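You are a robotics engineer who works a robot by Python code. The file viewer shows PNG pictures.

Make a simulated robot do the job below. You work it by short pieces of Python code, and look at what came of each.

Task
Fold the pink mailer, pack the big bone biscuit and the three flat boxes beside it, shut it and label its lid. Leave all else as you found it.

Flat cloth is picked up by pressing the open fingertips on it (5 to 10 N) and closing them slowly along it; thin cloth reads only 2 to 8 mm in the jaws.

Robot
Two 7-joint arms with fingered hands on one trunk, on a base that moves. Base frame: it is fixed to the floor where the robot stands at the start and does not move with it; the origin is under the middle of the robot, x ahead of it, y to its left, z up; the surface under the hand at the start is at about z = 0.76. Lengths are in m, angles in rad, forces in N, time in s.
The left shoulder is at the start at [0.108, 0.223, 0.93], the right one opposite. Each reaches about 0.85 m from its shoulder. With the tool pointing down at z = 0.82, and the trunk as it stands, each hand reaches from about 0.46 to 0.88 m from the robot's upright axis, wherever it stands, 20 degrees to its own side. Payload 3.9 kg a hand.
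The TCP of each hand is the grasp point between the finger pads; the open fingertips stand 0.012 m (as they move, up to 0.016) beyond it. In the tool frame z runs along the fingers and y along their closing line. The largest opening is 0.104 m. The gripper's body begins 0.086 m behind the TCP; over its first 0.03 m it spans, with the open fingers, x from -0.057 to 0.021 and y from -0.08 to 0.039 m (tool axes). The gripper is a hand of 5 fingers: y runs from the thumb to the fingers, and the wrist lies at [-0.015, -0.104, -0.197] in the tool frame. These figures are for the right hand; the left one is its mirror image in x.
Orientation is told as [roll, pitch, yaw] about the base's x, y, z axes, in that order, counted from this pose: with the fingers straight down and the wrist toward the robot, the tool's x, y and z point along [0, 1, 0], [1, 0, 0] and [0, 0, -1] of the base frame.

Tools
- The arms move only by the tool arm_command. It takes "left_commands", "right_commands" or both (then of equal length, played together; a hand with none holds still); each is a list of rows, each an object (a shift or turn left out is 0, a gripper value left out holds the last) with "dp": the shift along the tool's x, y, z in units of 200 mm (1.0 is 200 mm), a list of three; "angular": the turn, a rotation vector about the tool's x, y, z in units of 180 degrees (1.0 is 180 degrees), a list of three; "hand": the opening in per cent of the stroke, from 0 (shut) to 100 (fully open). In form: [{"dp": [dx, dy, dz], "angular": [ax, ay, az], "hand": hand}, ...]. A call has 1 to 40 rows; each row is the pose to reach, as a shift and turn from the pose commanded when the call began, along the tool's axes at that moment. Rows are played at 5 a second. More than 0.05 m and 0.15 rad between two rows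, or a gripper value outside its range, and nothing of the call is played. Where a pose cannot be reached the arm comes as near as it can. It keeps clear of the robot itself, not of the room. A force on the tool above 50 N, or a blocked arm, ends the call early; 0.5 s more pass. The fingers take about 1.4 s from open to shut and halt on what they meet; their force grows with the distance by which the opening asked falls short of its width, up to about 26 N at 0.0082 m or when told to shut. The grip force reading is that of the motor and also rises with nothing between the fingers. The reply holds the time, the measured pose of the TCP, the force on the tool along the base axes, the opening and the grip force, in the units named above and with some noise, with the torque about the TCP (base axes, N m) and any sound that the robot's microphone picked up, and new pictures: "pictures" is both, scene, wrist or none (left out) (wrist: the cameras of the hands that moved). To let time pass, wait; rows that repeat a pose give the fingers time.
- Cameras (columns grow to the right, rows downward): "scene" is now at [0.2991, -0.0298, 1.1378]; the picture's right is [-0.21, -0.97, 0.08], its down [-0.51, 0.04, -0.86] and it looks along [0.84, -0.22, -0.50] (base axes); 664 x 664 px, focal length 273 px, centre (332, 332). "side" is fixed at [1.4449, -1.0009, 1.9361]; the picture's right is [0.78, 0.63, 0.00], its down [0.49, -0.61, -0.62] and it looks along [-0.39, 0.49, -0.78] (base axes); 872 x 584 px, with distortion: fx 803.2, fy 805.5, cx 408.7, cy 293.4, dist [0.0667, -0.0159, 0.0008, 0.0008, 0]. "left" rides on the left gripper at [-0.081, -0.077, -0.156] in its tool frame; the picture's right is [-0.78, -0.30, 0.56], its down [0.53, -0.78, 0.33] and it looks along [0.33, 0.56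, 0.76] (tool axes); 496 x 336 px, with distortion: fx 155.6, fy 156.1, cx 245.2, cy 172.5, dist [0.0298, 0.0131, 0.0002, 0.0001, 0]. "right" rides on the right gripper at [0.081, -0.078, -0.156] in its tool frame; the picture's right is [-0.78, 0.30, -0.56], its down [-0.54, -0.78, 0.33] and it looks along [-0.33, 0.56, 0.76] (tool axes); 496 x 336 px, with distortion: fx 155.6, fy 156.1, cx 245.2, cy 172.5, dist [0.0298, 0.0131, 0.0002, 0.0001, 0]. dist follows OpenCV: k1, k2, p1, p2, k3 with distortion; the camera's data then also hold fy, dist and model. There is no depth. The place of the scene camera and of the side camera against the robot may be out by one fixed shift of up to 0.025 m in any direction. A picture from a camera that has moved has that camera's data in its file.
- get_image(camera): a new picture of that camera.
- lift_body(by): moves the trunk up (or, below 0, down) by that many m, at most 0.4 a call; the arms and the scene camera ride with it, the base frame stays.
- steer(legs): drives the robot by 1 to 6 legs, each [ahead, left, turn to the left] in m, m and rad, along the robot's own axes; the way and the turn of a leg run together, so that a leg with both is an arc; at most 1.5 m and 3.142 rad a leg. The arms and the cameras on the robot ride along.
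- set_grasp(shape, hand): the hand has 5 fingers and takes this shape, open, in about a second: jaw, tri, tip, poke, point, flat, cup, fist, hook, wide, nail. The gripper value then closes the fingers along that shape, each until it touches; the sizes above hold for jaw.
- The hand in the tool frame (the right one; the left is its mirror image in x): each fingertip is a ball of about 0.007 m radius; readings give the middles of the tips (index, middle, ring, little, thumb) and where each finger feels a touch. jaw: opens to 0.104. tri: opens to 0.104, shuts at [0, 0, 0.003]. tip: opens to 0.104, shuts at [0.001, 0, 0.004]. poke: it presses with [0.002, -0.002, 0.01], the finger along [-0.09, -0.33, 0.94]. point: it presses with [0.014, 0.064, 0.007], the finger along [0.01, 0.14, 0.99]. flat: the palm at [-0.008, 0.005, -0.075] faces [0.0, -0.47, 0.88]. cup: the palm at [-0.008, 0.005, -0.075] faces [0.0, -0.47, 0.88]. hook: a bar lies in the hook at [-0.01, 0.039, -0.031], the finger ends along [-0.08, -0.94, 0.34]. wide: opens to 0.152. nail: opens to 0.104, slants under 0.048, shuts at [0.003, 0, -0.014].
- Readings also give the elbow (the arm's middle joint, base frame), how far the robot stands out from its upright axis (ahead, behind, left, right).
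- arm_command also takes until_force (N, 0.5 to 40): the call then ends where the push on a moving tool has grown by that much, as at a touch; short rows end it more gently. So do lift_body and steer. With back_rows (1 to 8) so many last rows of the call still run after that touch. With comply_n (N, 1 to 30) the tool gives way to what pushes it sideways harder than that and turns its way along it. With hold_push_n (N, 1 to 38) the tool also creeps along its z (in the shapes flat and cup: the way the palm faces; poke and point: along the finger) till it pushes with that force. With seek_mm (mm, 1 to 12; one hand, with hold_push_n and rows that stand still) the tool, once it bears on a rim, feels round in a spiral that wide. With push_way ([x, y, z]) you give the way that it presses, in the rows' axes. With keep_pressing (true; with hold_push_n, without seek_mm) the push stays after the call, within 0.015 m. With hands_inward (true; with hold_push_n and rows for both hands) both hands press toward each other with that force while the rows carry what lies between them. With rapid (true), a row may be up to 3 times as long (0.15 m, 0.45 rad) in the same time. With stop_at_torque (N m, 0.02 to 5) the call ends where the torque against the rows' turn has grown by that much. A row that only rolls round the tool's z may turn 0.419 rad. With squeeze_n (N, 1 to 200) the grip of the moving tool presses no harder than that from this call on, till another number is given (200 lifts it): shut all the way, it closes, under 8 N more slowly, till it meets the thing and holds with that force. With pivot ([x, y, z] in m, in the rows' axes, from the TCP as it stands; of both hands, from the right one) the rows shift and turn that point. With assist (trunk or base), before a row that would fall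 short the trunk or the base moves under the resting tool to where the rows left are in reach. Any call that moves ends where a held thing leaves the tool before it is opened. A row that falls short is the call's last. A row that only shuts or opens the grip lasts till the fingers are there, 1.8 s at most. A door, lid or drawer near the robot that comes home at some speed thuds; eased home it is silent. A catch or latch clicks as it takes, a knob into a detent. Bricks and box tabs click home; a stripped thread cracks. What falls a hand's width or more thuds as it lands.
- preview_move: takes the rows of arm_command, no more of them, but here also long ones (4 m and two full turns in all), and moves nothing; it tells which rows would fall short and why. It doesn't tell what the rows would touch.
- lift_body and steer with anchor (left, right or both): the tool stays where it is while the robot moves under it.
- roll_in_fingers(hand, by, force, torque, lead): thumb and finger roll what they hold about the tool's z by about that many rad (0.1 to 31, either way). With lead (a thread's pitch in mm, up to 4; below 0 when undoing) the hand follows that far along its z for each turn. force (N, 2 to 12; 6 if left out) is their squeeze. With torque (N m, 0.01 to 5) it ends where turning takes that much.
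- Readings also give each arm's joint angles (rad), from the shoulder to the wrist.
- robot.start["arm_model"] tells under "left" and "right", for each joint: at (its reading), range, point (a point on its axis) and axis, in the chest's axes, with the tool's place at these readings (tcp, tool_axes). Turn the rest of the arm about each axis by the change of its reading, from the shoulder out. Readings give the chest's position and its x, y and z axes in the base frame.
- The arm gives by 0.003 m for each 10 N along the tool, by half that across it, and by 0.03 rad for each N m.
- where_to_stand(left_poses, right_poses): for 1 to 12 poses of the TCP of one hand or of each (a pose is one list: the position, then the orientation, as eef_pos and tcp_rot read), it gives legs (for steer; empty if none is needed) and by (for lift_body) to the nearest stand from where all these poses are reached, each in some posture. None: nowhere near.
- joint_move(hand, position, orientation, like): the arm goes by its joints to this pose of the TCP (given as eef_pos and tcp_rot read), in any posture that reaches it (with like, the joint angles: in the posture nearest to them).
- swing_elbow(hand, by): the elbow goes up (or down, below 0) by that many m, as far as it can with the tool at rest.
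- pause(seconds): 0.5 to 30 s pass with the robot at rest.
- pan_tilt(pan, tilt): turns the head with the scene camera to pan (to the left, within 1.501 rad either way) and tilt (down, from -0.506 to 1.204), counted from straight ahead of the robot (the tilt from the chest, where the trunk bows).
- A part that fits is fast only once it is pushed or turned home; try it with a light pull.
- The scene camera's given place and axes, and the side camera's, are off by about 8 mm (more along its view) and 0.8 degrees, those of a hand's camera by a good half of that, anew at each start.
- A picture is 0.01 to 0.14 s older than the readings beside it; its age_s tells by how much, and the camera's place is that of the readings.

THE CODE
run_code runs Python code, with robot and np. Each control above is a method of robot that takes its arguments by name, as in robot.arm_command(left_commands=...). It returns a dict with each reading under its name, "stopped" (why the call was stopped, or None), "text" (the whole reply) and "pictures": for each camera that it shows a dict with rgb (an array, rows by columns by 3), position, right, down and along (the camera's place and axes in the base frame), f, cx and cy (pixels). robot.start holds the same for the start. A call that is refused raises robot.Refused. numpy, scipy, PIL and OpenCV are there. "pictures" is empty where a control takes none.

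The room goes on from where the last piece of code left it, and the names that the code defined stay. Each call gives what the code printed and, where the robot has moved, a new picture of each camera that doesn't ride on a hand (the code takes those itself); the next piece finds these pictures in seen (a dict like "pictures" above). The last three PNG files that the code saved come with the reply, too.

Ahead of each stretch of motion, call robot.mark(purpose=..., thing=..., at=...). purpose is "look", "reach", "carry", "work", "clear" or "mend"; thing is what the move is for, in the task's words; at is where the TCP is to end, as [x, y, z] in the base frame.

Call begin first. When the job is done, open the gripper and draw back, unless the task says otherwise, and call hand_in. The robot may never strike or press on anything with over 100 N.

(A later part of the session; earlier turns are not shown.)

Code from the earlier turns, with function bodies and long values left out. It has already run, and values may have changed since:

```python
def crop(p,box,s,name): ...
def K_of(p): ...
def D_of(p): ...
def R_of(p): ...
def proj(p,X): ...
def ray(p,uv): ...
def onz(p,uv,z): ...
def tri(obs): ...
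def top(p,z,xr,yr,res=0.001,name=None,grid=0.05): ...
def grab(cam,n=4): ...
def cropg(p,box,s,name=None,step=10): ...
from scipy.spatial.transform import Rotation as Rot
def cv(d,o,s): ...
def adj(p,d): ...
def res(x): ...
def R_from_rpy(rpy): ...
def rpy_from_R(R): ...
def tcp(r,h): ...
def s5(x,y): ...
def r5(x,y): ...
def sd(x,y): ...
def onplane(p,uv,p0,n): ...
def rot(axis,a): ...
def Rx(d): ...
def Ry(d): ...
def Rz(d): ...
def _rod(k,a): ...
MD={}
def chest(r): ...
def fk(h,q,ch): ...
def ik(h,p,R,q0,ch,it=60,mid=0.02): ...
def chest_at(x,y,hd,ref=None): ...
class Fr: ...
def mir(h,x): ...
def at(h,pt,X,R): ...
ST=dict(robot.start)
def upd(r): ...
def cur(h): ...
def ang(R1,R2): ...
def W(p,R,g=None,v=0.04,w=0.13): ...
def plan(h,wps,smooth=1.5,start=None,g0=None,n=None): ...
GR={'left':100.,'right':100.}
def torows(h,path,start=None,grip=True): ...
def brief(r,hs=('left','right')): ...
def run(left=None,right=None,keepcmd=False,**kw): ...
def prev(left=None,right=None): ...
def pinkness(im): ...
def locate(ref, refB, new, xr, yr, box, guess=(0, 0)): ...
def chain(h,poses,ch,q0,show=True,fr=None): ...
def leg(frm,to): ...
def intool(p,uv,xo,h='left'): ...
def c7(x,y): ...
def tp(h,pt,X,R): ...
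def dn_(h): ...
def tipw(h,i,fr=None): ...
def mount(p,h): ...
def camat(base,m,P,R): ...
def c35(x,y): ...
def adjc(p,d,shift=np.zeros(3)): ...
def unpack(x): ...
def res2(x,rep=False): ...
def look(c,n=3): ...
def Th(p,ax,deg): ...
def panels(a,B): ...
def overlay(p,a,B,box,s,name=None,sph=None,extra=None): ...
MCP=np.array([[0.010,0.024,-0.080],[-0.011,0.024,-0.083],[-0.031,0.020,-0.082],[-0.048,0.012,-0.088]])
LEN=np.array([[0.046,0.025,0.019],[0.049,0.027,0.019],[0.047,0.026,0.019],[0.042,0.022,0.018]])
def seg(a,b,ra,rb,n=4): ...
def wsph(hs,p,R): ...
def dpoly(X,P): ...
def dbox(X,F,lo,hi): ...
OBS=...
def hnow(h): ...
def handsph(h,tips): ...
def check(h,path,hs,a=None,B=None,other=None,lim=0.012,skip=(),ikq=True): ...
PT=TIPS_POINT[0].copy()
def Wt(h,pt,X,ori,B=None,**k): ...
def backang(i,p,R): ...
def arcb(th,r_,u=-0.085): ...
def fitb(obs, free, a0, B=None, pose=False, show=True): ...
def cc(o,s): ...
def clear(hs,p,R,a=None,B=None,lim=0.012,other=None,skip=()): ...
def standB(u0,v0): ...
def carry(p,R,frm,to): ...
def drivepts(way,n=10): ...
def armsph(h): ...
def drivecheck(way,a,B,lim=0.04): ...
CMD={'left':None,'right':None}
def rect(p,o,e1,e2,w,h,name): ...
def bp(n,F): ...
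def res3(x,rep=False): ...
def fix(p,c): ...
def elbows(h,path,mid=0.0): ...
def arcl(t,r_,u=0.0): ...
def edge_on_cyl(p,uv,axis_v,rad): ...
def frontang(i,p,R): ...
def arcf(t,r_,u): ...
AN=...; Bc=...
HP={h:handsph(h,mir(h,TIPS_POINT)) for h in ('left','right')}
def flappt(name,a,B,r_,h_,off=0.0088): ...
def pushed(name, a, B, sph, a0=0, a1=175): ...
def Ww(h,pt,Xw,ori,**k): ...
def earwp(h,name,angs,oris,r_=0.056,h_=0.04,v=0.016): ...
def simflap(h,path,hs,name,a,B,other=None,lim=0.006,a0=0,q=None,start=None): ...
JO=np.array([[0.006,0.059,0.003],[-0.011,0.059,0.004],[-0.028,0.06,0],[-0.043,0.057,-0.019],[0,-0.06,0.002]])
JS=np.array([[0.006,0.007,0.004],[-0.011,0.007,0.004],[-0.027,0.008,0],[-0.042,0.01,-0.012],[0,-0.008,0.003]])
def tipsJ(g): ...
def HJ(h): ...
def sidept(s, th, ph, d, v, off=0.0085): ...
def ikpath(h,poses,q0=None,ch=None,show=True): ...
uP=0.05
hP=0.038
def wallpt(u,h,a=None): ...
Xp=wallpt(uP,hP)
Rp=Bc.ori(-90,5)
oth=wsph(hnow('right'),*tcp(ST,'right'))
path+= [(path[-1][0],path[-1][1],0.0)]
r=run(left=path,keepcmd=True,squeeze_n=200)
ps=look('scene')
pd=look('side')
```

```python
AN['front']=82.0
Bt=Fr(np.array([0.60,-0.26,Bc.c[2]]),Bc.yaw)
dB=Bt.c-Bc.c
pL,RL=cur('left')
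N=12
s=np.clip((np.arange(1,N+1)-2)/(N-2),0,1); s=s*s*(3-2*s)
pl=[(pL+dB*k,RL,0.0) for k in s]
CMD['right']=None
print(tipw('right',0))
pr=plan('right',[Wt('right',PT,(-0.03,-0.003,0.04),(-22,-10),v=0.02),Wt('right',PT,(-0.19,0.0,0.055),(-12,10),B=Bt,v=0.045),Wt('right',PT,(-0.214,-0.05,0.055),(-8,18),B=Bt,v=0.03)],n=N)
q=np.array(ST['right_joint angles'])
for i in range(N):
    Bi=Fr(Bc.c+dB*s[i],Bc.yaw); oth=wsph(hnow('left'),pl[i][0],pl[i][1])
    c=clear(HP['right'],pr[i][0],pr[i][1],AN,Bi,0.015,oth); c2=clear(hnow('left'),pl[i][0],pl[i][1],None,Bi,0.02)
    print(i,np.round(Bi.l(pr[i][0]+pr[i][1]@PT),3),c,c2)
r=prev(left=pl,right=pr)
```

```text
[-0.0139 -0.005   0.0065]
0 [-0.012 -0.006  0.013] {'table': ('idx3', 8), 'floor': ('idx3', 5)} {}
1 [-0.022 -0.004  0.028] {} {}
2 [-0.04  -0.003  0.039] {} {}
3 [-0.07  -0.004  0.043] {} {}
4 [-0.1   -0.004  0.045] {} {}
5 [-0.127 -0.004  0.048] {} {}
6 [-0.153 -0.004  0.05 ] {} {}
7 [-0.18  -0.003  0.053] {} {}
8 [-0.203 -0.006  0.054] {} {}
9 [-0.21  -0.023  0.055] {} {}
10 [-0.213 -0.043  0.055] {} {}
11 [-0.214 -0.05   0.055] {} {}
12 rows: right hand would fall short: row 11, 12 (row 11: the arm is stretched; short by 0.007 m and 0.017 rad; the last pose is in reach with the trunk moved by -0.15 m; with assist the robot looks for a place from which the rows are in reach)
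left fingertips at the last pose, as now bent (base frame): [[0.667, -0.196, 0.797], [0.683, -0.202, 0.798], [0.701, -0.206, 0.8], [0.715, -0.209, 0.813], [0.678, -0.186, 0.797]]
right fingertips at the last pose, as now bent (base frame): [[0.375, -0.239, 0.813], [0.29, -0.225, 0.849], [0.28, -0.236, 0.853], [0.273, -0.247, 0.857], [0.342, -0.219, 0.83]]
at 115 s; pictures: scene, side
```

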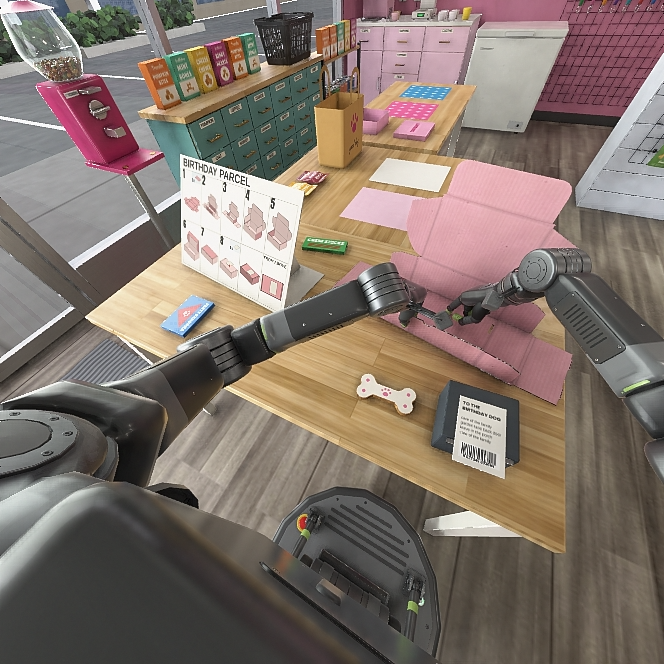

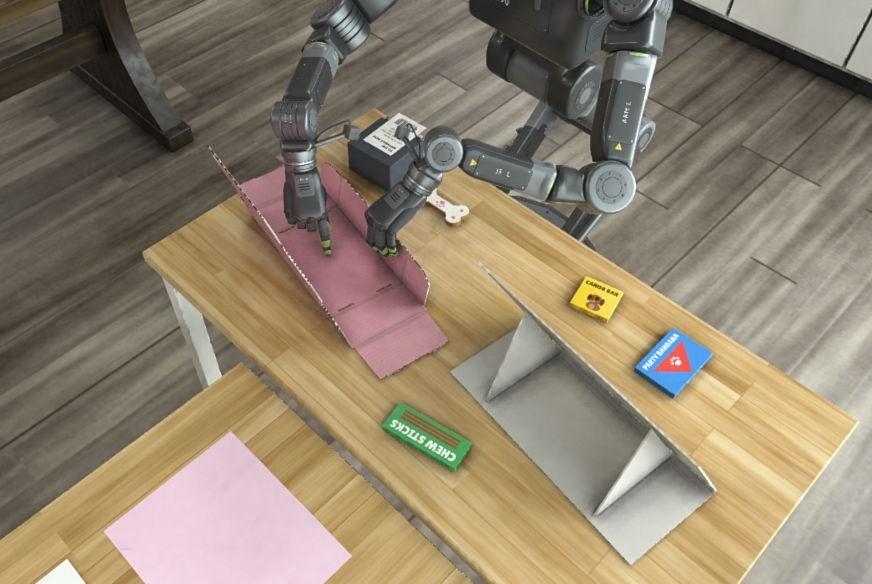

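```python
ikpath('right',[(p,R) for p,R,g in pr[7:]])
print(ST['chest position'],ST['right_elbow'],ST['robot x, y, heading'])
def pv(h,poses):
    path=[(p,R,GR[h]) for p,R in poses]
    r=robot.preview_move(**{h+'_commands':torows(h,path)}); print('   ',r['text'].split('\n')[0][:260])
L=[(np.array([-0.22,0.04,0.05]),(-25,20),100),(np.array([-0.30,0.04,-0.03]),(-25,40),100),(np.array([-0.262,0.03,-0.02]),(-25,40),100),(sidept(-1,20,25,0.05,0.03),(-20,35),100),(sidept(-1,50,35,0.045,0.03),(-10,25),100),
       (sidept(-1,90,35,0.04,0.03),(0,15),90),(sidept(-1,90,90,0.05,0.03),(0,15),60),(sidept(-1,90,140,0.05,0.03),(0,10),40),(sidept(-1,90,180,0.04,0.03),(0,0),8)]
pv('right',[at('right',tipsJ(g)[1],Bt.w(X),Bt.ori(*o)) for X,o,g in L])
for o in [(-8,18),(-20,18),(-30,18),(-20,0),(-30,0),(-40,0),(-40,15)]:
    ps_=[at('right',PT,Bt.w(X),Bt.ori(*o)) for X in [(-0.19,0,0.055),(-0.214,-0.108,0.055),(-0.15,-0.106,0.055)]]
    print(o); res,q=ikpath('right',ps_[1:2]); pv('right',ps_)
```

```text
e 0.000 an 0.00 [ 0.97  0.7  -0.75  1.07  1.65 -1.23 -1.12] margin 0.78 j5 elb [0.3  0.16 0.99] wr [ 0.28 -0.14  0.99]
   e 0.000 an 0.00 [ 0.98  0.71 -0.7   0.93  1.73 -1.3  -1.31] margin 0.71 j5 elb [0.29 0.16 0.99] wr [ 0.24 -0.13  0.98]
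   e 0.000 an 0.00 [ 1.08  0.62 -0.68  0.61  1.77 -1.39 -1.53] margin 0.58 j3 elb [0.31 0.13 1.01] wr [ 0.2  -0.15  0.97]
   e 0.013 an 0.01 [ 1.29  0.45 -0.49  0.05  1.56 -1.51 -1.86] margin 0.02 j3 elb [0.35 0.08 1.05] wr [ 0.18 -0.15  0.96]
   e 0.024 an 0.02 [ 1.29  0.45 -0.41  0.05  1.5  -1.52 -1.87] margin 0.02 j3 elb [0.35 0.08 1.05] wr [ 0.18 -0.15  0.96]
[0.7511, 0.3511, 1.14] [0.4459, 0.0564, 1.0009] [0.7515, 0.3423, -1.716]
    every row is in reach
(-8, 18)
   e 0.066 an 0.07 [ 1.31  0.44 -0.59  0.09  1.66 -1.46 -1.83] margin 0.05 j3 elb [0.36 0.08 1.06] wr [ 0.2  -0.17  0.97]
    right hand would fall short: row 2, 3 (row 2: the arm is stretched; short by 0.08 m and 0.0 rad; the last pose is in reach with the trunk moved by -0.2 m; with assist the robot looks for a place from which the rows are in reach)
(-20, 18)
   e 0.035 an 0.02 [ 1.18  0.5  -0.5   0.3   1.64 -1.32 -1.62] margin 0.27 j3 elb [0.34 0.1  1.02] wr [ 0.19 -0.16  0.96]
    right hand would fall short: row 2, 3 (row 2: the arm is stretched; short by 0.03 m and 0.0 rad; the last pose is in reach with the trunk moved by -0.15 m; with assist the robot looks for a place from which the rows are in reach)
(-30, 18)
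   e 0.000 an 0.00 [ 1.16  0.51 -0.58  0.31  1.74 -1.17 -1.52] margin 0.28 j3 elb [0.34 0.1  1.02] wr [ 0.19 -0.15  0.95]
    every row is in reach
(-20, 0)
   e 0.023 an 0.02 [ 1.41  0.38 -0.73  0.05  1.45 -1.32 -1.55] margin 0.02 j3 elb [0.38 0.06 1.08] wr [ 0.22 -0.2   1.02]
    right hand would fall short: row 2, 3 (row 2: the arm is stretched; short by 0.021 m and 0.0 rad; the last pose is in reach with the trunk moved by -0.15 m; with assist the robot looks for a place from which the rows are in reach)
(-30, 0)
   e 0.000 an 0.00 [ 1.29  0.49 -0.77  0.36  1.49 -1.23 -1.23] margin 0.33 j3 elb [0.35 0.09 1.05] wr [ 0.23 -0.19  1.01]
    every row is in reach
(-40, 0)
   e 0.000 an 0.00 [ 1.13  0.63 -0.78  0.78  1.42 -1.12 -0.83] margin 0.74 j3 elb [0.31 0.13 1.02] wr [ 0.25 -0.17  1.01]
    every row is in reach
(-40, 15)
   e 0.000 an 0.00 [ 0.96  0.68 -0.64  0.84  1.65 -0.95 -1.04] margin 0.81 j3 elb [0.3  0.16 0.99] wr [ 0.22 -0.13  0.96]
    every row is in reach
at 115 s; pictures: scene, side
```

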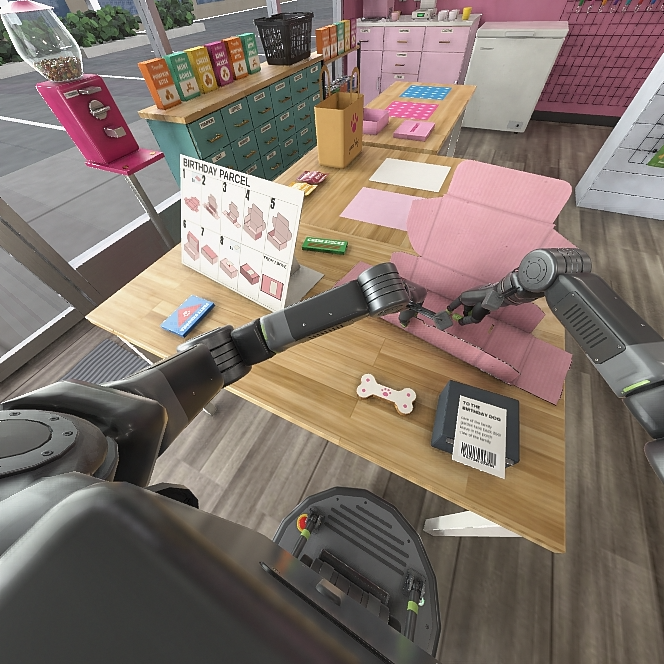

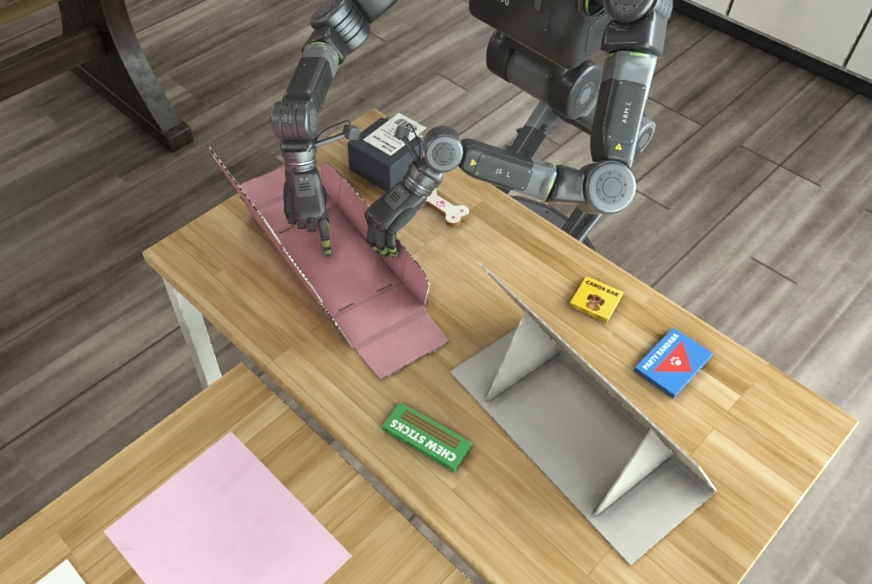

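```python
Bt=Fr(np.array([0.60,-0.245,Bc.c[2]]),-0.40)
def carryB(h,B0,B1,ks,pose=None):
    p,R=pose or cur(h); out=[];Bs=[]
    for k in ks:
        Bi=Fr(B0.c+(B1.c-B0.c)*k,B0.yaw+(B1.yaw-B0.yaw)*k); Bs.append(Bi)
        out.append((Bi.w(B0.l(p)),rot([0,0,1],Bi.yaw-B0.yaw)@R,GR[h]))
    return out,Bs
N=12
s=np.clip((np.arange(1,N+1)-2)/(N-2),0,1); s=s*s*(3-2*s)
pl,Bs=carryB('left',Bc,Bt,s)
pr=plan('right',[Wt('right',PT,(-0.03,-0.003,0.04),(-25,-10),v=0.02),Wt('right',PT,(-0.19,0.0,0.055),(-20,4),B=Bt,v=0.045),Wt('right',PT,(-0.214,-0.05,0.055),(-18,8),B=Bt,v=0.03)],n=N)
ok=True
for i in range(N):
    oth=wsph(hnow('left'),pl[i][0],pl[i][1])
    c=clear(HP['right'],pr[i][0],pr[i][1],AN,Bs[i],0.015,oth); c2=clear(hnow('left'),pl[i][0],pl[i][1],None,Bs[i],0.025)
    if i>0 and (c or c2): print(i,c,c2); ok=False
print({n:int(1000*min(dbox(np.vstack([np.linspace(P[i],P[(i+1)%len(P)],10) for i in range(len(P))]),*OBS[n]).min() for P in panels(AN,Bt).values())) for n in ('printer','bone')})
pv('right',[at('right',PT,Bt.w(X),Bt.ori(-18,8)) for X in [(-0.19,0,0.055),(-0.214,-0.11,0.055),(-0.15,-0.106,0.055)]])
ikpath('right',[at('right',PT,Bt.w((-0.214,-0.11,0.055)),Bt.ori(-18,8))])
r=prev(left=pl,right=pr)
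if ok and 'every row' in r['text']:
    robot.mark(purpose='carry',thing='pink mailer (side panel over the table edge)',at=pl[-1][0].tolist())
    r=run(left=pl,right=pr,keepcmd=True); CMD['right']=None
    Bc=Bt
    ps=look('scene'); pd=look('side')
    overlay(ps,AN,Bc,(360,160,650,430),4,'a.png')
    overlay(pd,AN,Bc,(150,60,450,340),3.5,'b.png')
```

```text
{'printer': 56, 'bone': 138}
    every row is in reach
   e 0.000 an 0.00 [ 1.17  0.59 -0.7   0.48  1.65 -1.28 -1.4 ] margin 0.44 j3 elb [0.32 0.12 1.03] wr [ 0.19 -0.16  0.99]
12 rows: every row is in reach
left fingertips at the last pose, as now bent (base frame): [[0.673, -0.187, 0.797], [0.688, -0.194, 0.798], [0.705, -0.2, 0.8], [0.72, -0.204, 0.813], [0.684, -0.179, 0.797]]
right fingertips at the last pose, as now bent (base frame): [[0.378, -0.203, 0.815], [0.305, -0.171, 0.865], [0.293, -0.181, 0.869], [0.284, -0.189, 0.874], [0.354, -0.177, 0.838]]
t 118.4 stopped: None
  left [ 0.6789 -0.1868  0.8016] [ 1.000e-03 -8.700e-02 -1.973e+00] F [0.1, -0.5, 2.7] M [0.0, 0.0, 0.1] gap 0.0 26.6 q [ 0.8   0.27 -0.95  1.69  0.27 -1.35  0.74]
  right [ 0.3194 -0.1716  0.8081] [ 0.004 -0.094 -0.711] F [-0.1, -1.0, 0.0] M [0.02, 0.01, -0.01] gap 0.0959 0.0 q [ 0.92  0.83 -0.68  1.09  1.66 -1.21 -1.08]
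  | left_touch: [[-0.0066, 0.0014, 0.0046], [0.0091, -0.0032, 0.0028], [0.026, -0.0078, -0.0012], -, [-0.0004, -0.0038, 0.0014]]
  | left joints allow a turn about the tool's z of: [2.443, -1.396]
  | right joints allow a turn about the tool's z of: [3.665, -0.698]
at 118 s; pictures: scene, side, a.png, b.png
```

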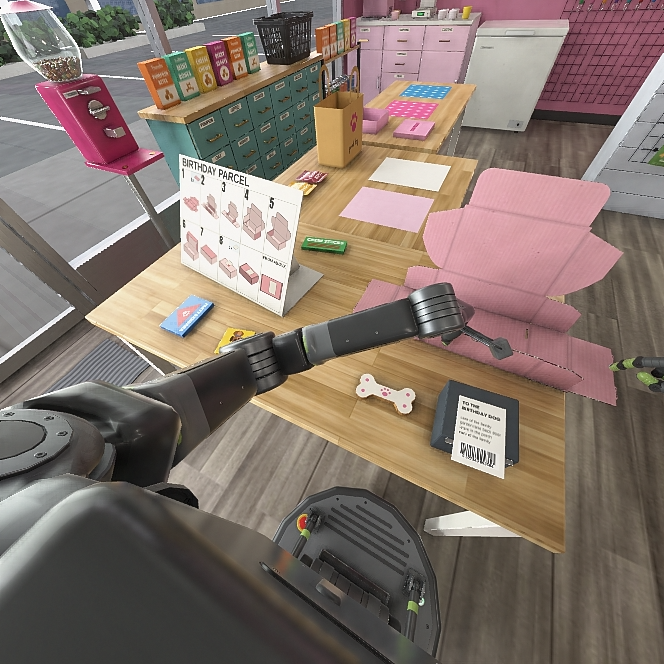

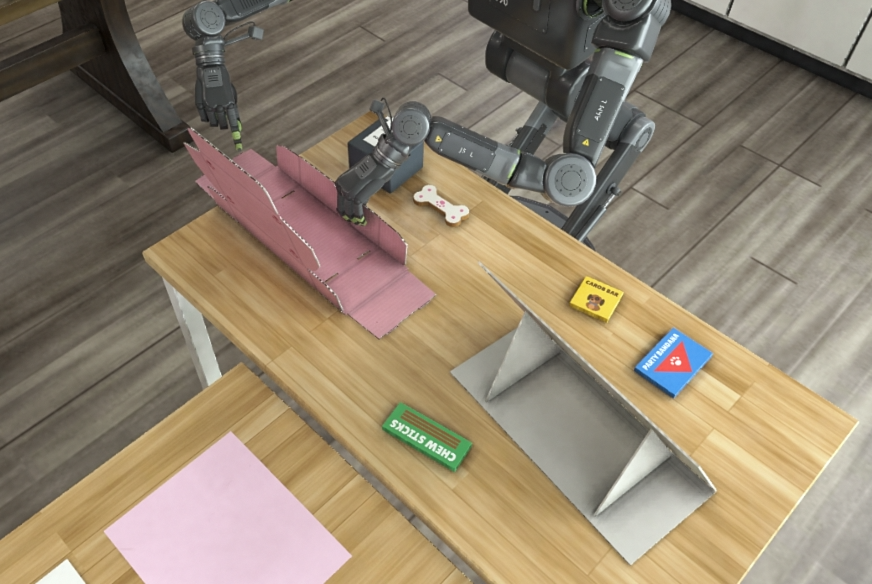

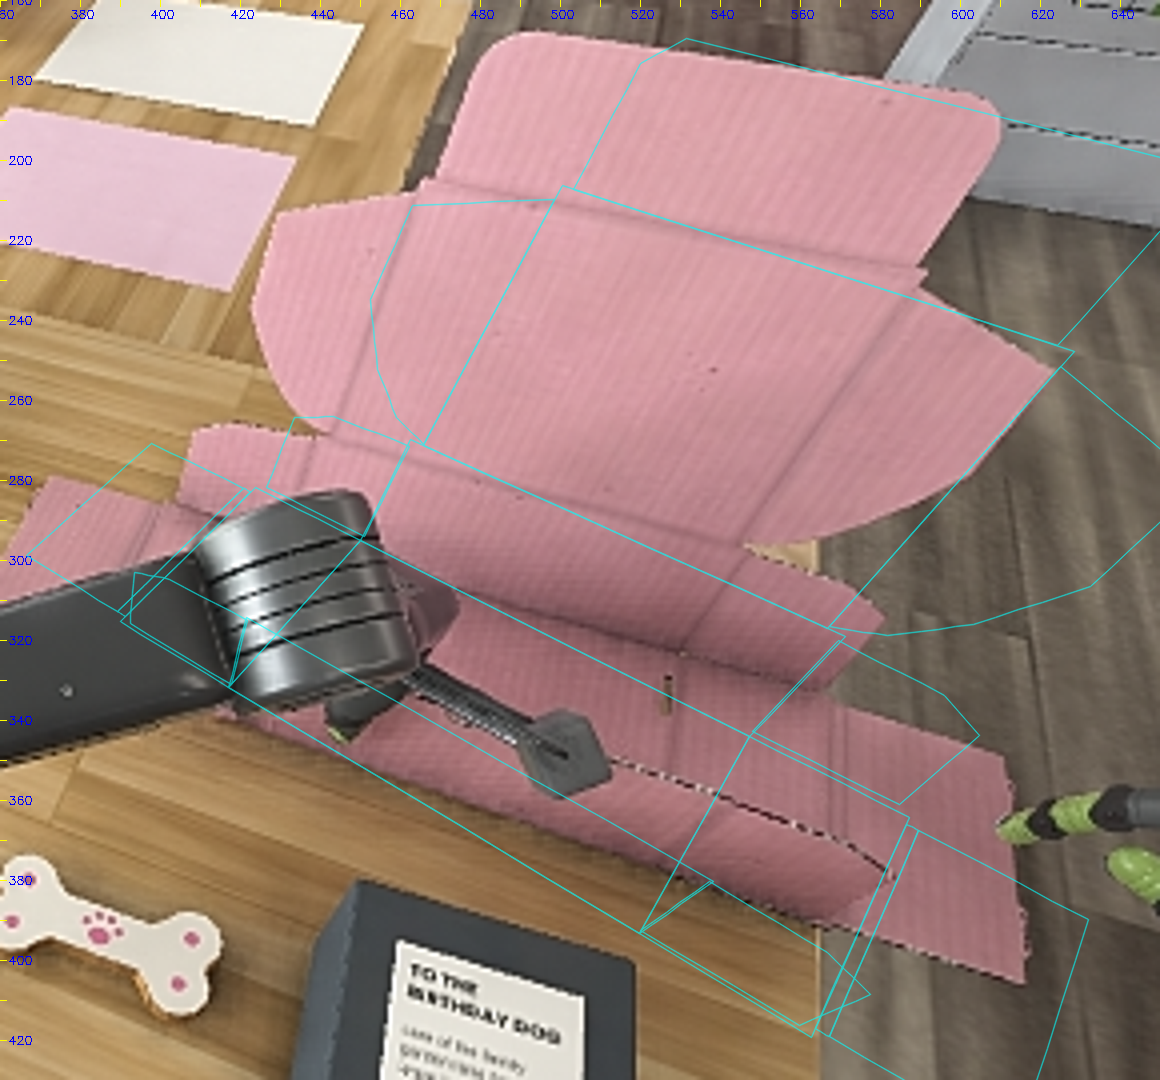

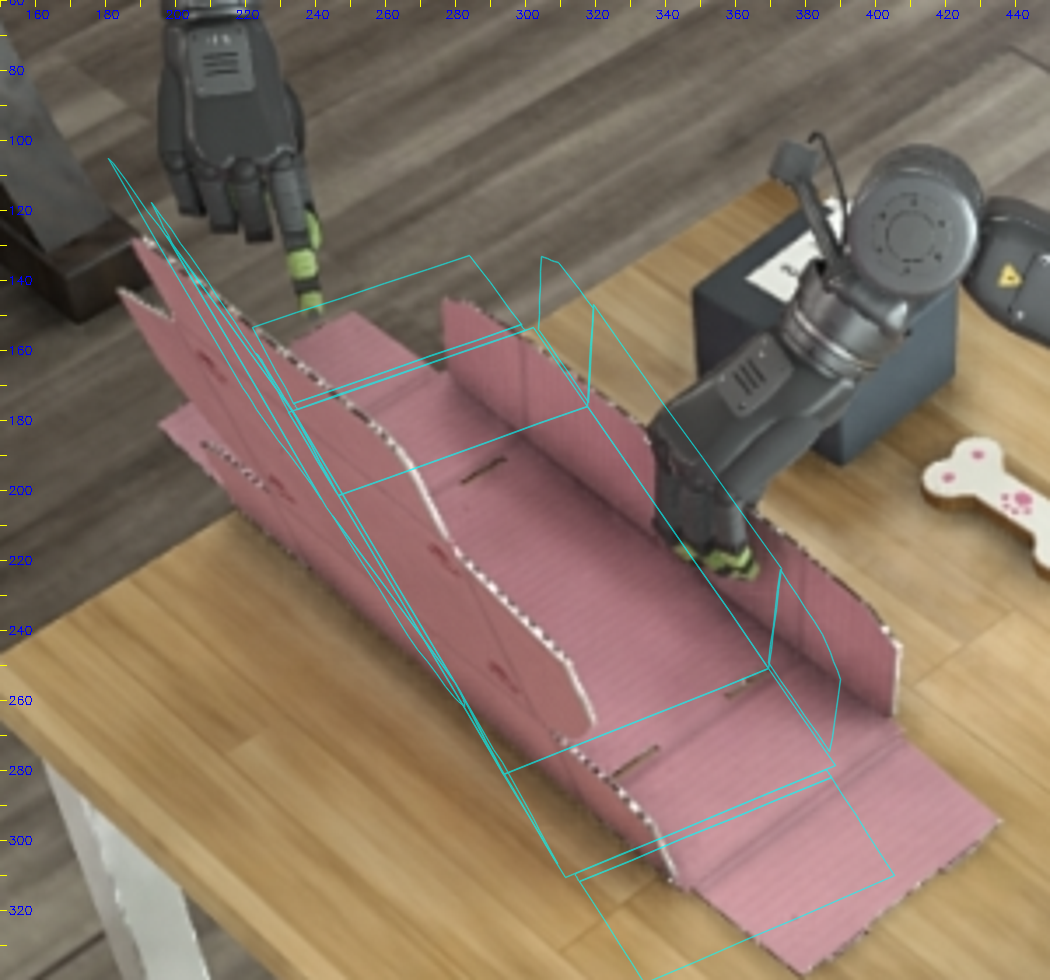

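```python
c1=cc((360,160),4); c2=cc((150,60),3.5)
print(c1(1025,983))
obs=[(ps,'iN',2,c1(1025,983)),(ps,'iN',1,c1(1003,757)),(ps,'iF',1,c1(48,476)),(ps,'lid',1,c1(929,269)),(ps,'lid',2,c1(420,179)),(ps,'eBN',2,c1(884,615)),(ps,'eBN',1,c1(826,690)),(ps,'eFN',2,c1(895,878)),
(pd,'iF',2,c2(1001,821)),(pd,'iF',1,c2(806,974)),(pd,'iN',2,c2(354,311)),(pd,'iN',1,c2(159,425)),(pd,'eFF',2,c2(899,646)),(pd,'eFF',1,c2(896,714)),(pd,'eFN',2,c2(443,299))]
AN,Bc=fitb(obs,['front','back','lid','oN'],AN,Bc,pose=True)
print(Bc.c,Bc.yaw, 'L tcp',np.round(Bc.l(tcp(ST,'left')[0]),4),'R tip',tipw('right',0))
print([tipw('left',i).tolist() for i in range(5)])
overlay(ps,AN,Bc,(360,160,650,430),4,'a.png')
overlay(pd,AN,Bc,(150,60,450,340),3.5,'b.png')
```

```text
(616.25, 405.75)
{'front': 87.3, 'back': 77.4, 'lid': 1.2, 'oN': 0.3} pose [ 20.4 -14.7  15.9] res [-0.3, 0.4, -0.3, 0.2, 0.8, 0.3, -1.2, 1.0, 1.3, 0.1, 0.0, 0.1, -1.0, -0.2, -0.5, -0.3, 0.2, -0.7, -0.6, -0.2, -0.7, -0.1, -0.6, -0.5, 0.1, -0.1, -0.0, 0.4, 0.1, 0.0]
[ 0.62040681 -0.25970468  0.7629511 ] -0.12312818576186624 L tcp [0.0491 0.0795 0.0386] R tip [-0.2495  0.0273  0.0513]
[[0.0418, 0.0759, 0.0335], [0.0591, 0.0745, 0.0358], [0.0762, 0.0744, 0.0397], [0.0898, 0.0684, 0.0521], [0.0493, 0.088, 0.0359]]
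at 118 s; pictures: a.png, b.png
```

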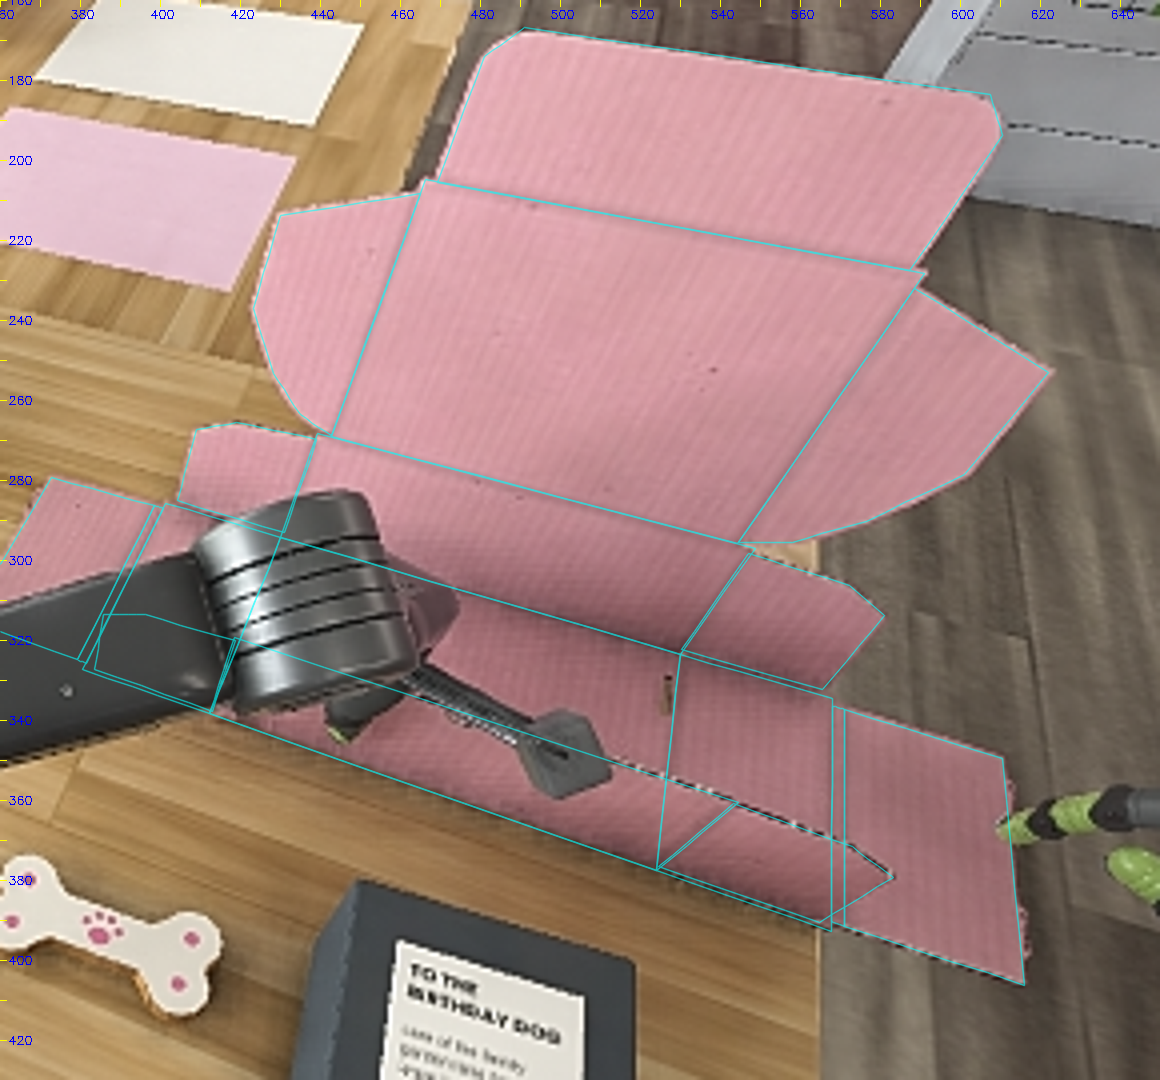

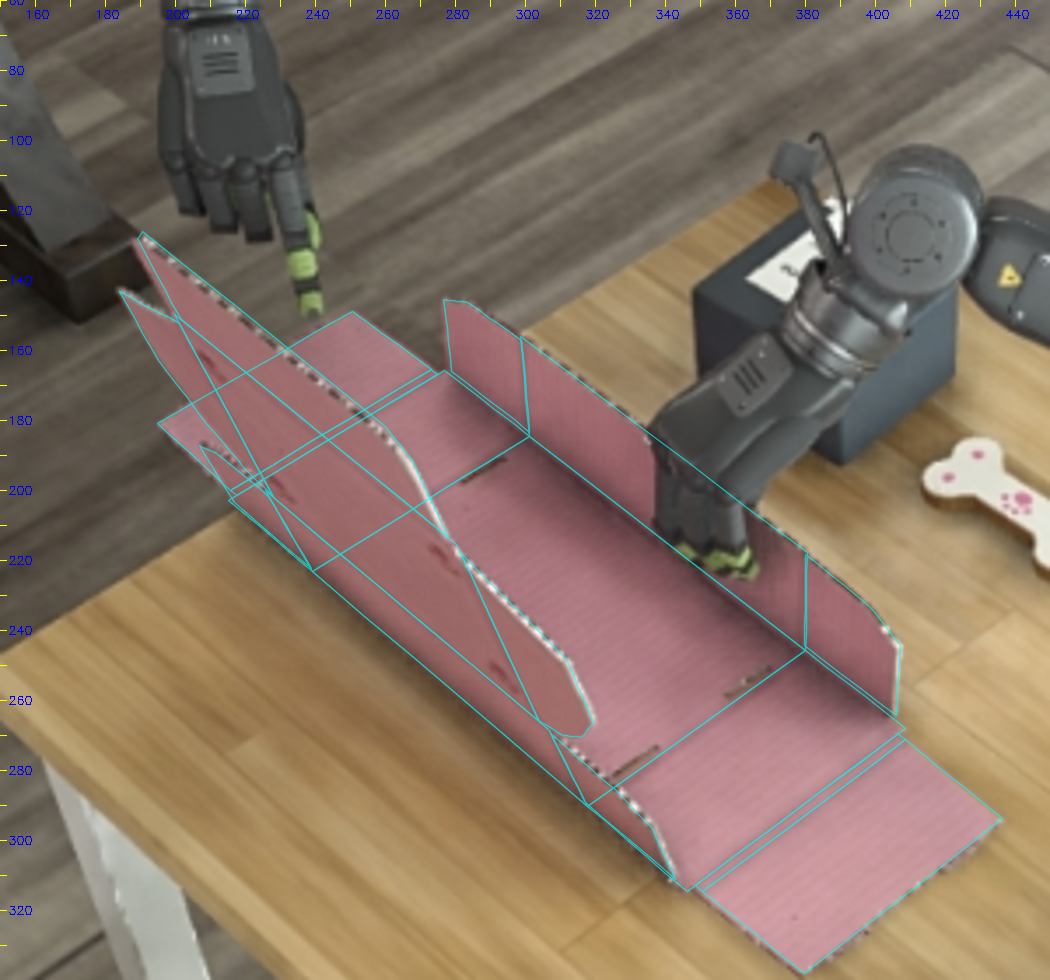

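```python
robot.mark(purpose='work',thing='pink mailer (hold it down)',at=cur('left')[0].tolist())
p,R=cur('left')
r=run(left=[(p,R,0.0)]*4,hold_push_n=13,push_way=dn_('left'),keep_pressing=True)
print(ST['left_fingertips'], np.round(Bc.l(tcp(ST,'left')[0]),4), [tipw('left',i).tolist() for i in (0,4)])
ps=look('scene'); pd=look('side')
overlay(ps,AN,Bc,(360,160,650,430),4,'a.png')
overlay(pd,AN,Bc,(150,60,450,340),3.5,'b.png')
```

```text
t 119.5 stopped: None
  left [ 0.6795 -0.1881  0.8012] [-1.000e-03 -9.300e-02 -1.974e+00] F [1.1, 1.0, 14.1] M [-0.04, 0.03, 0.06] gap 0.0 26.0 q [ 0.8   0.27 -0.95  1.68  0.27 -1.33  0.74]
  | left_mean force: [1.02, 0.69, 9.42]
  | left_still pressing with: 13
  | left_touch: [[-0.0069, 0.0004, 0.0044], [0.0099, -0.003, 0.003], [0.0259, -0.0076, -0.0009], -, [-0.0011, -0.0041, 0.0018]]
  | right_mean force: [0.09, -0.28, -0.25]
  | left joints allow a turn about the tool's z of: [2.443, -1.396]
[[-0.006, 0.005, 0.0056], [0.011, 0.0018, 0.003], [0.0275, -0.0024, -0.0012], [0.0422, 0.0007, -0.0134], [-0.0021, -0.0084, 0.002]] [0.0499 0.0783 0.0382] [[0.0426, 0.0747, 0.0331], [0.0501, 0.0868, 0.0355]]
at 119 s; pictures: scene, side, a.png, b.png
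```

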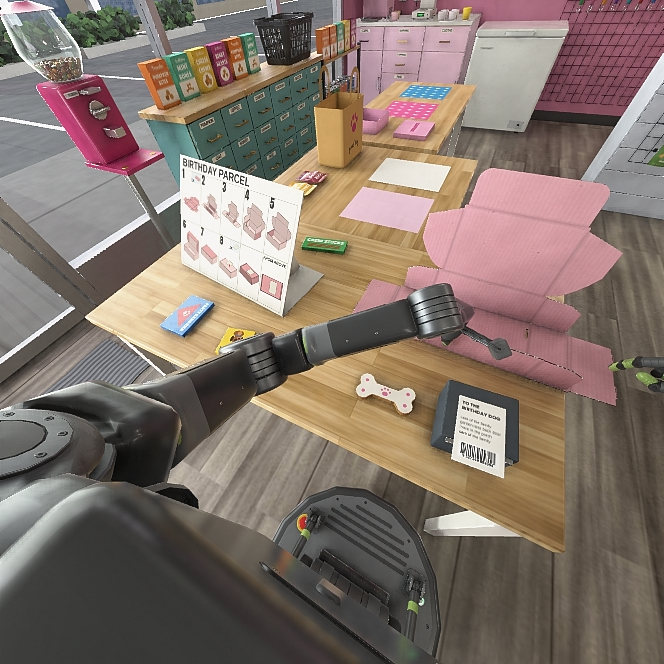

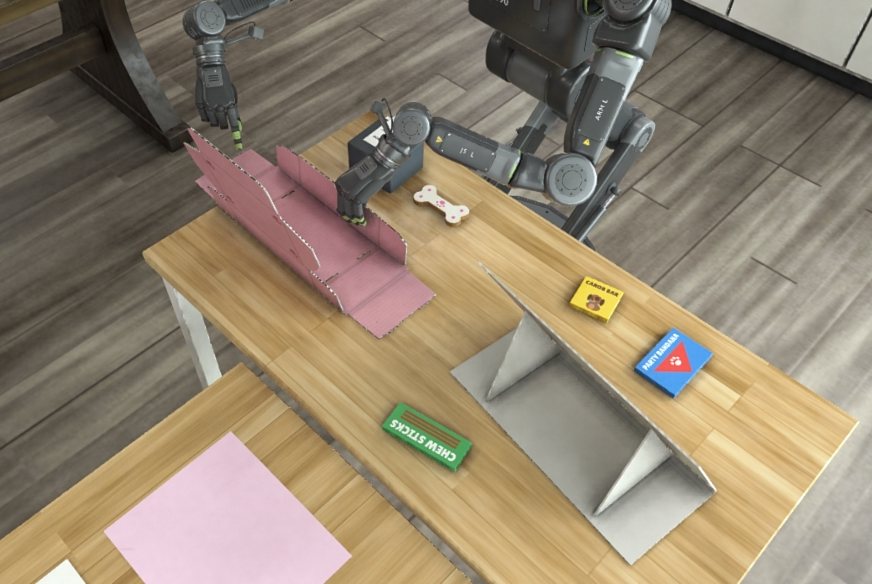

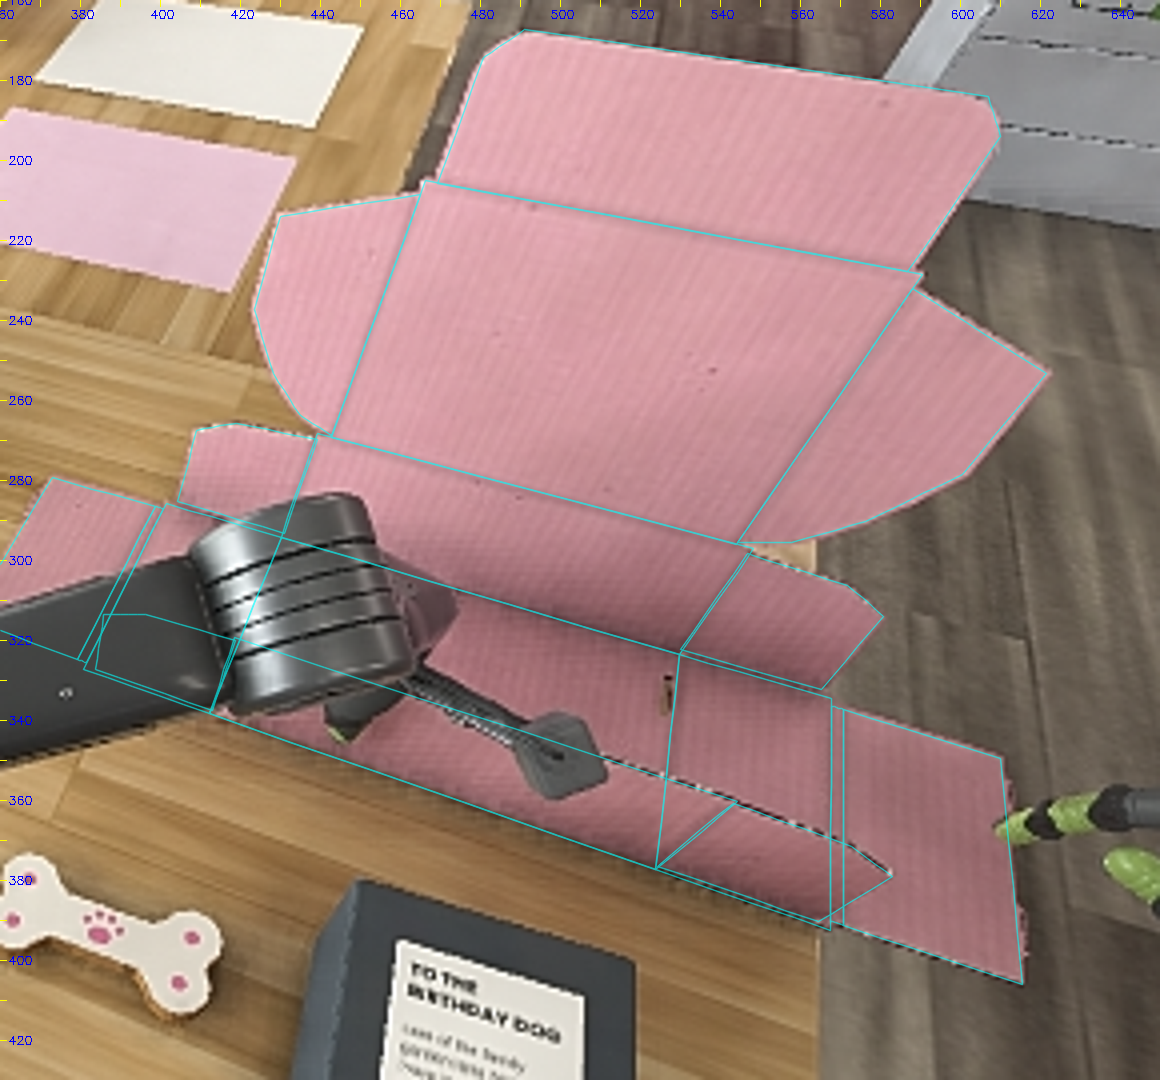

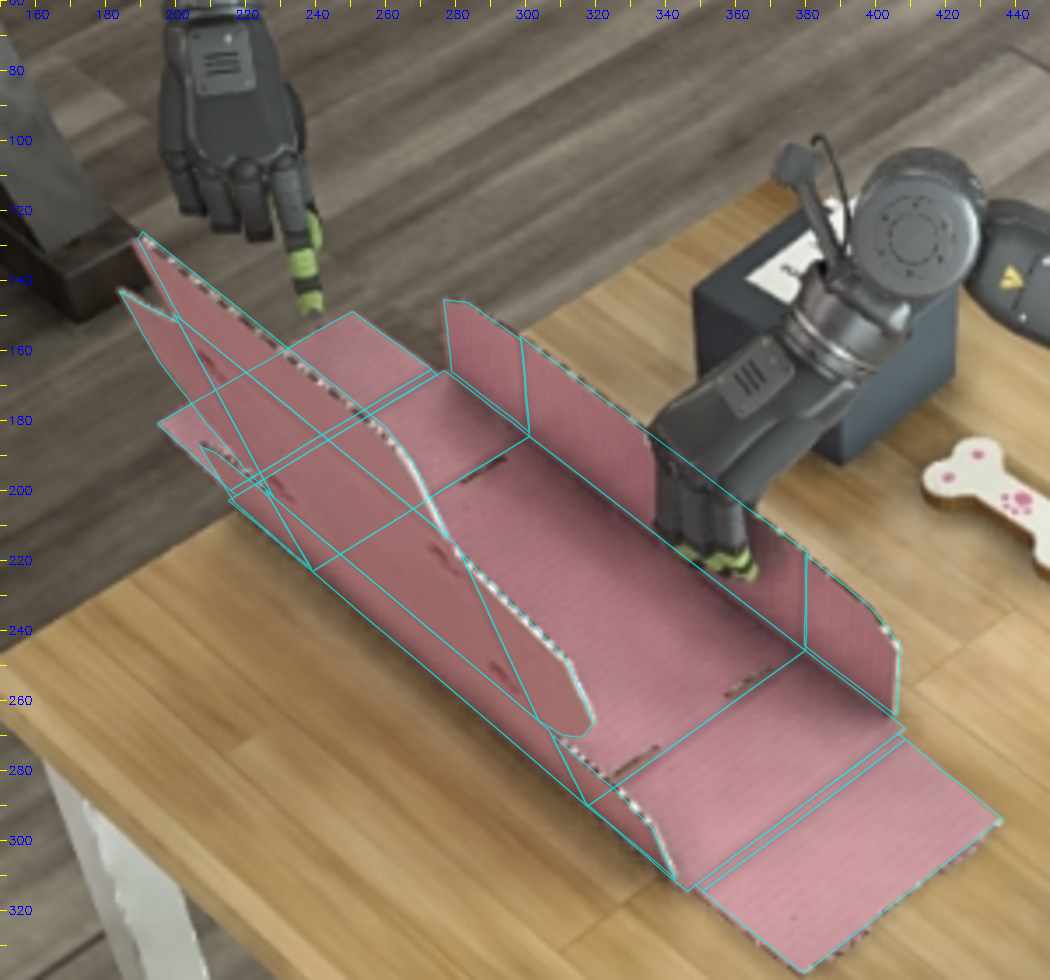

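```python
CMD['right']=None
def ew(h,name,spec,a=None,v=0.016):
    a=a or AN
    return [Ww(h,PT,flappt(name,{**a,name:t},Bc,r_,h_),o,v=v) for t,r_,h_,o in spec]
aB={**AN,'back':80}
wps=[Wt('right',PT,(-0.222,-0.07,0.05),(-50,-3),v=0.035),Wt('right',PT,(-0.207,-0.109,0.05),(-52,-3),v=0.022),Wt('right',PT,(-0.174,-0.106,0.05),(-52,-3),v=0.018)]
wps+=ew('right','eBN',[(15,0.048,0.046,(-52,-3)),(40,0.05,0.045,(-48,-4)),(65,0.054,0.043,(-42,-5)),(90,0.058,0.04,(-35,-6)),(112,0.058,0.04,(-30,-6)),(134,0.058,0.04,(-28,-6))],aB,v=0.019)
wps[-1]['v']=0.014
wps+=[{**wps[-1],'t':1.2}]
wps+=[Wt('right',PT,(-0.135,-0.02,0.048),(-25,-6),v=0.024),Wt('right',PT,(-0.20,0.035,0.05),(-22,-6),v=0.035)]
pr=plan('right',wps,smooth=1.2)
oth=wsph(hnow('left'),*tcp(ST,'left'))
simflap('right',pr,HP['right'],'eBN',aB,Bc,oth,lim=0.008)
r=prev(right=pr)
```

```text
eBN [0, 0, 0, 0, 0, 0, 5, 25, 47, 71, 94, 113, 127, 134, 134, 134, 134, 134, 134, 134] q [ 1.09  0.71 -0.85  1.03  1.52 -1.37 -1.08] elbow [0.29 0.15 1.01]
20 rows: every row is in reach
right fingertips at the last pose, as now bent (base frame): [[0.423, -0.199, 0.81], [0.356, -0.189, 0.874], [0.346, -0.201, 0.879], [0.341, -0.211, 0.885], [0.4, -0.182, 0.84]]
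at 119 s; pictures: scene, side
```

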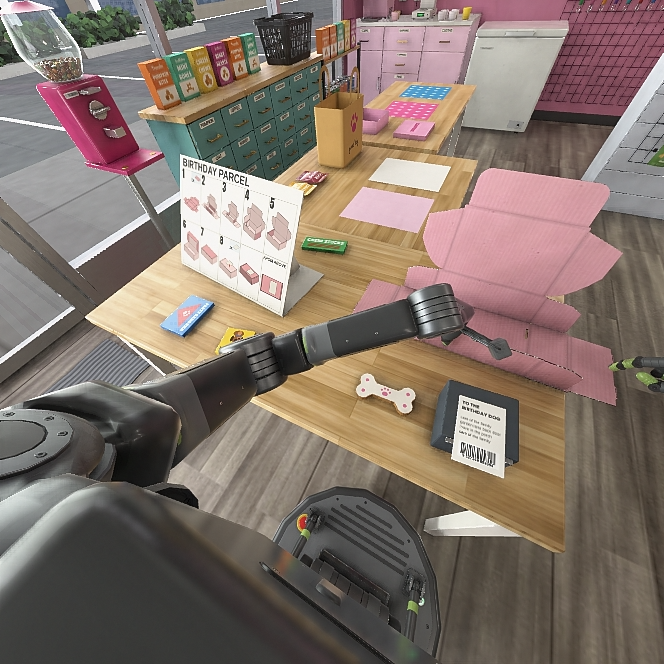

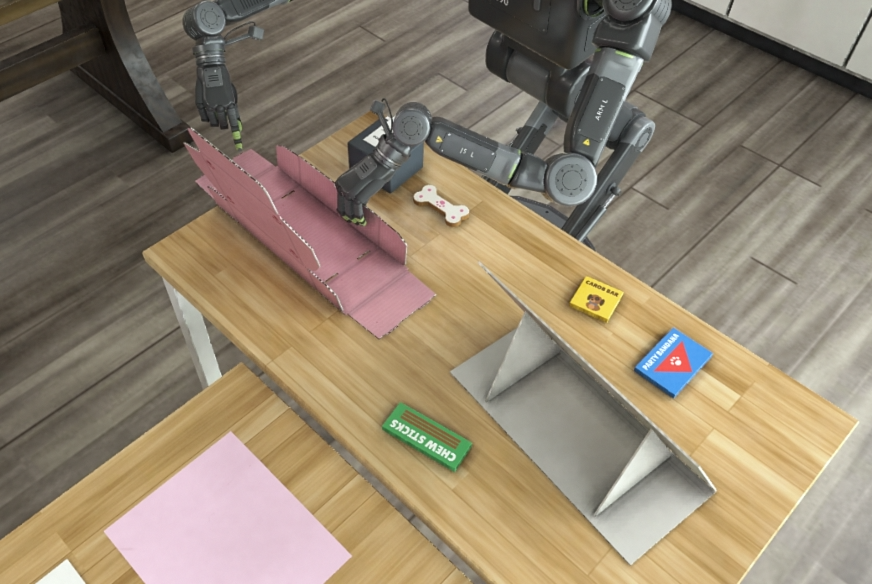

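```python
k=len(wps)-3
p1=plan('right',wps[:k],smooth=1.2)
robot.mark(purpose='work',thing='pink mailer (rear right ear)',at=p1[-1][0].tolist())
r=run(right=p1,keepcmd=True)
print(tipw('right',0),ST['right_fingertips'][0],ST.get('right_touch'))
ps=look('scene'); pd=look('side')
overlay(ps,{**AN,'eBN':132},Bc,(460,250,640,420),6,'a.png')
overlay(pd,{**AN,'eBN':132},Bc,(180,100,360,260),6,'b.png')
```

```text
t 122.9 stopped: None
  right [ 0.469  -0.2627  0.8177] [-0.007  0.1   -0.619] F [-1.0, -2.2, 1.8] M [-0.02, -0.04, -0.13] gap 0.0 0.0 q [ 1.21  0.4  -0.91  0.81  1.37 -1.25 -0.89]
  | left_still pressing with: 13
  | left_touch: [[-0.0067, 0.0002, 0.0043], [0.0097, -0.0028, 0.0017], [0.0257, -0.0069, -0.0019], -, [-0.0003, -0.0042, 0.0028]]
  | right_touch: [[0.0202, 0.0614, 0.0045], -, -, -, -]
  | right joints allow a turn about the tool's z of: [2.618, -0.175]
[-0.0876 -0.0366  0.048 ] [0.0164, 0.0623, 0.0004] [[0.0202, 0.0614, 0.0045], None, None, None, None]
at 123 s; pictures: scene, side, a.png, b.png
```

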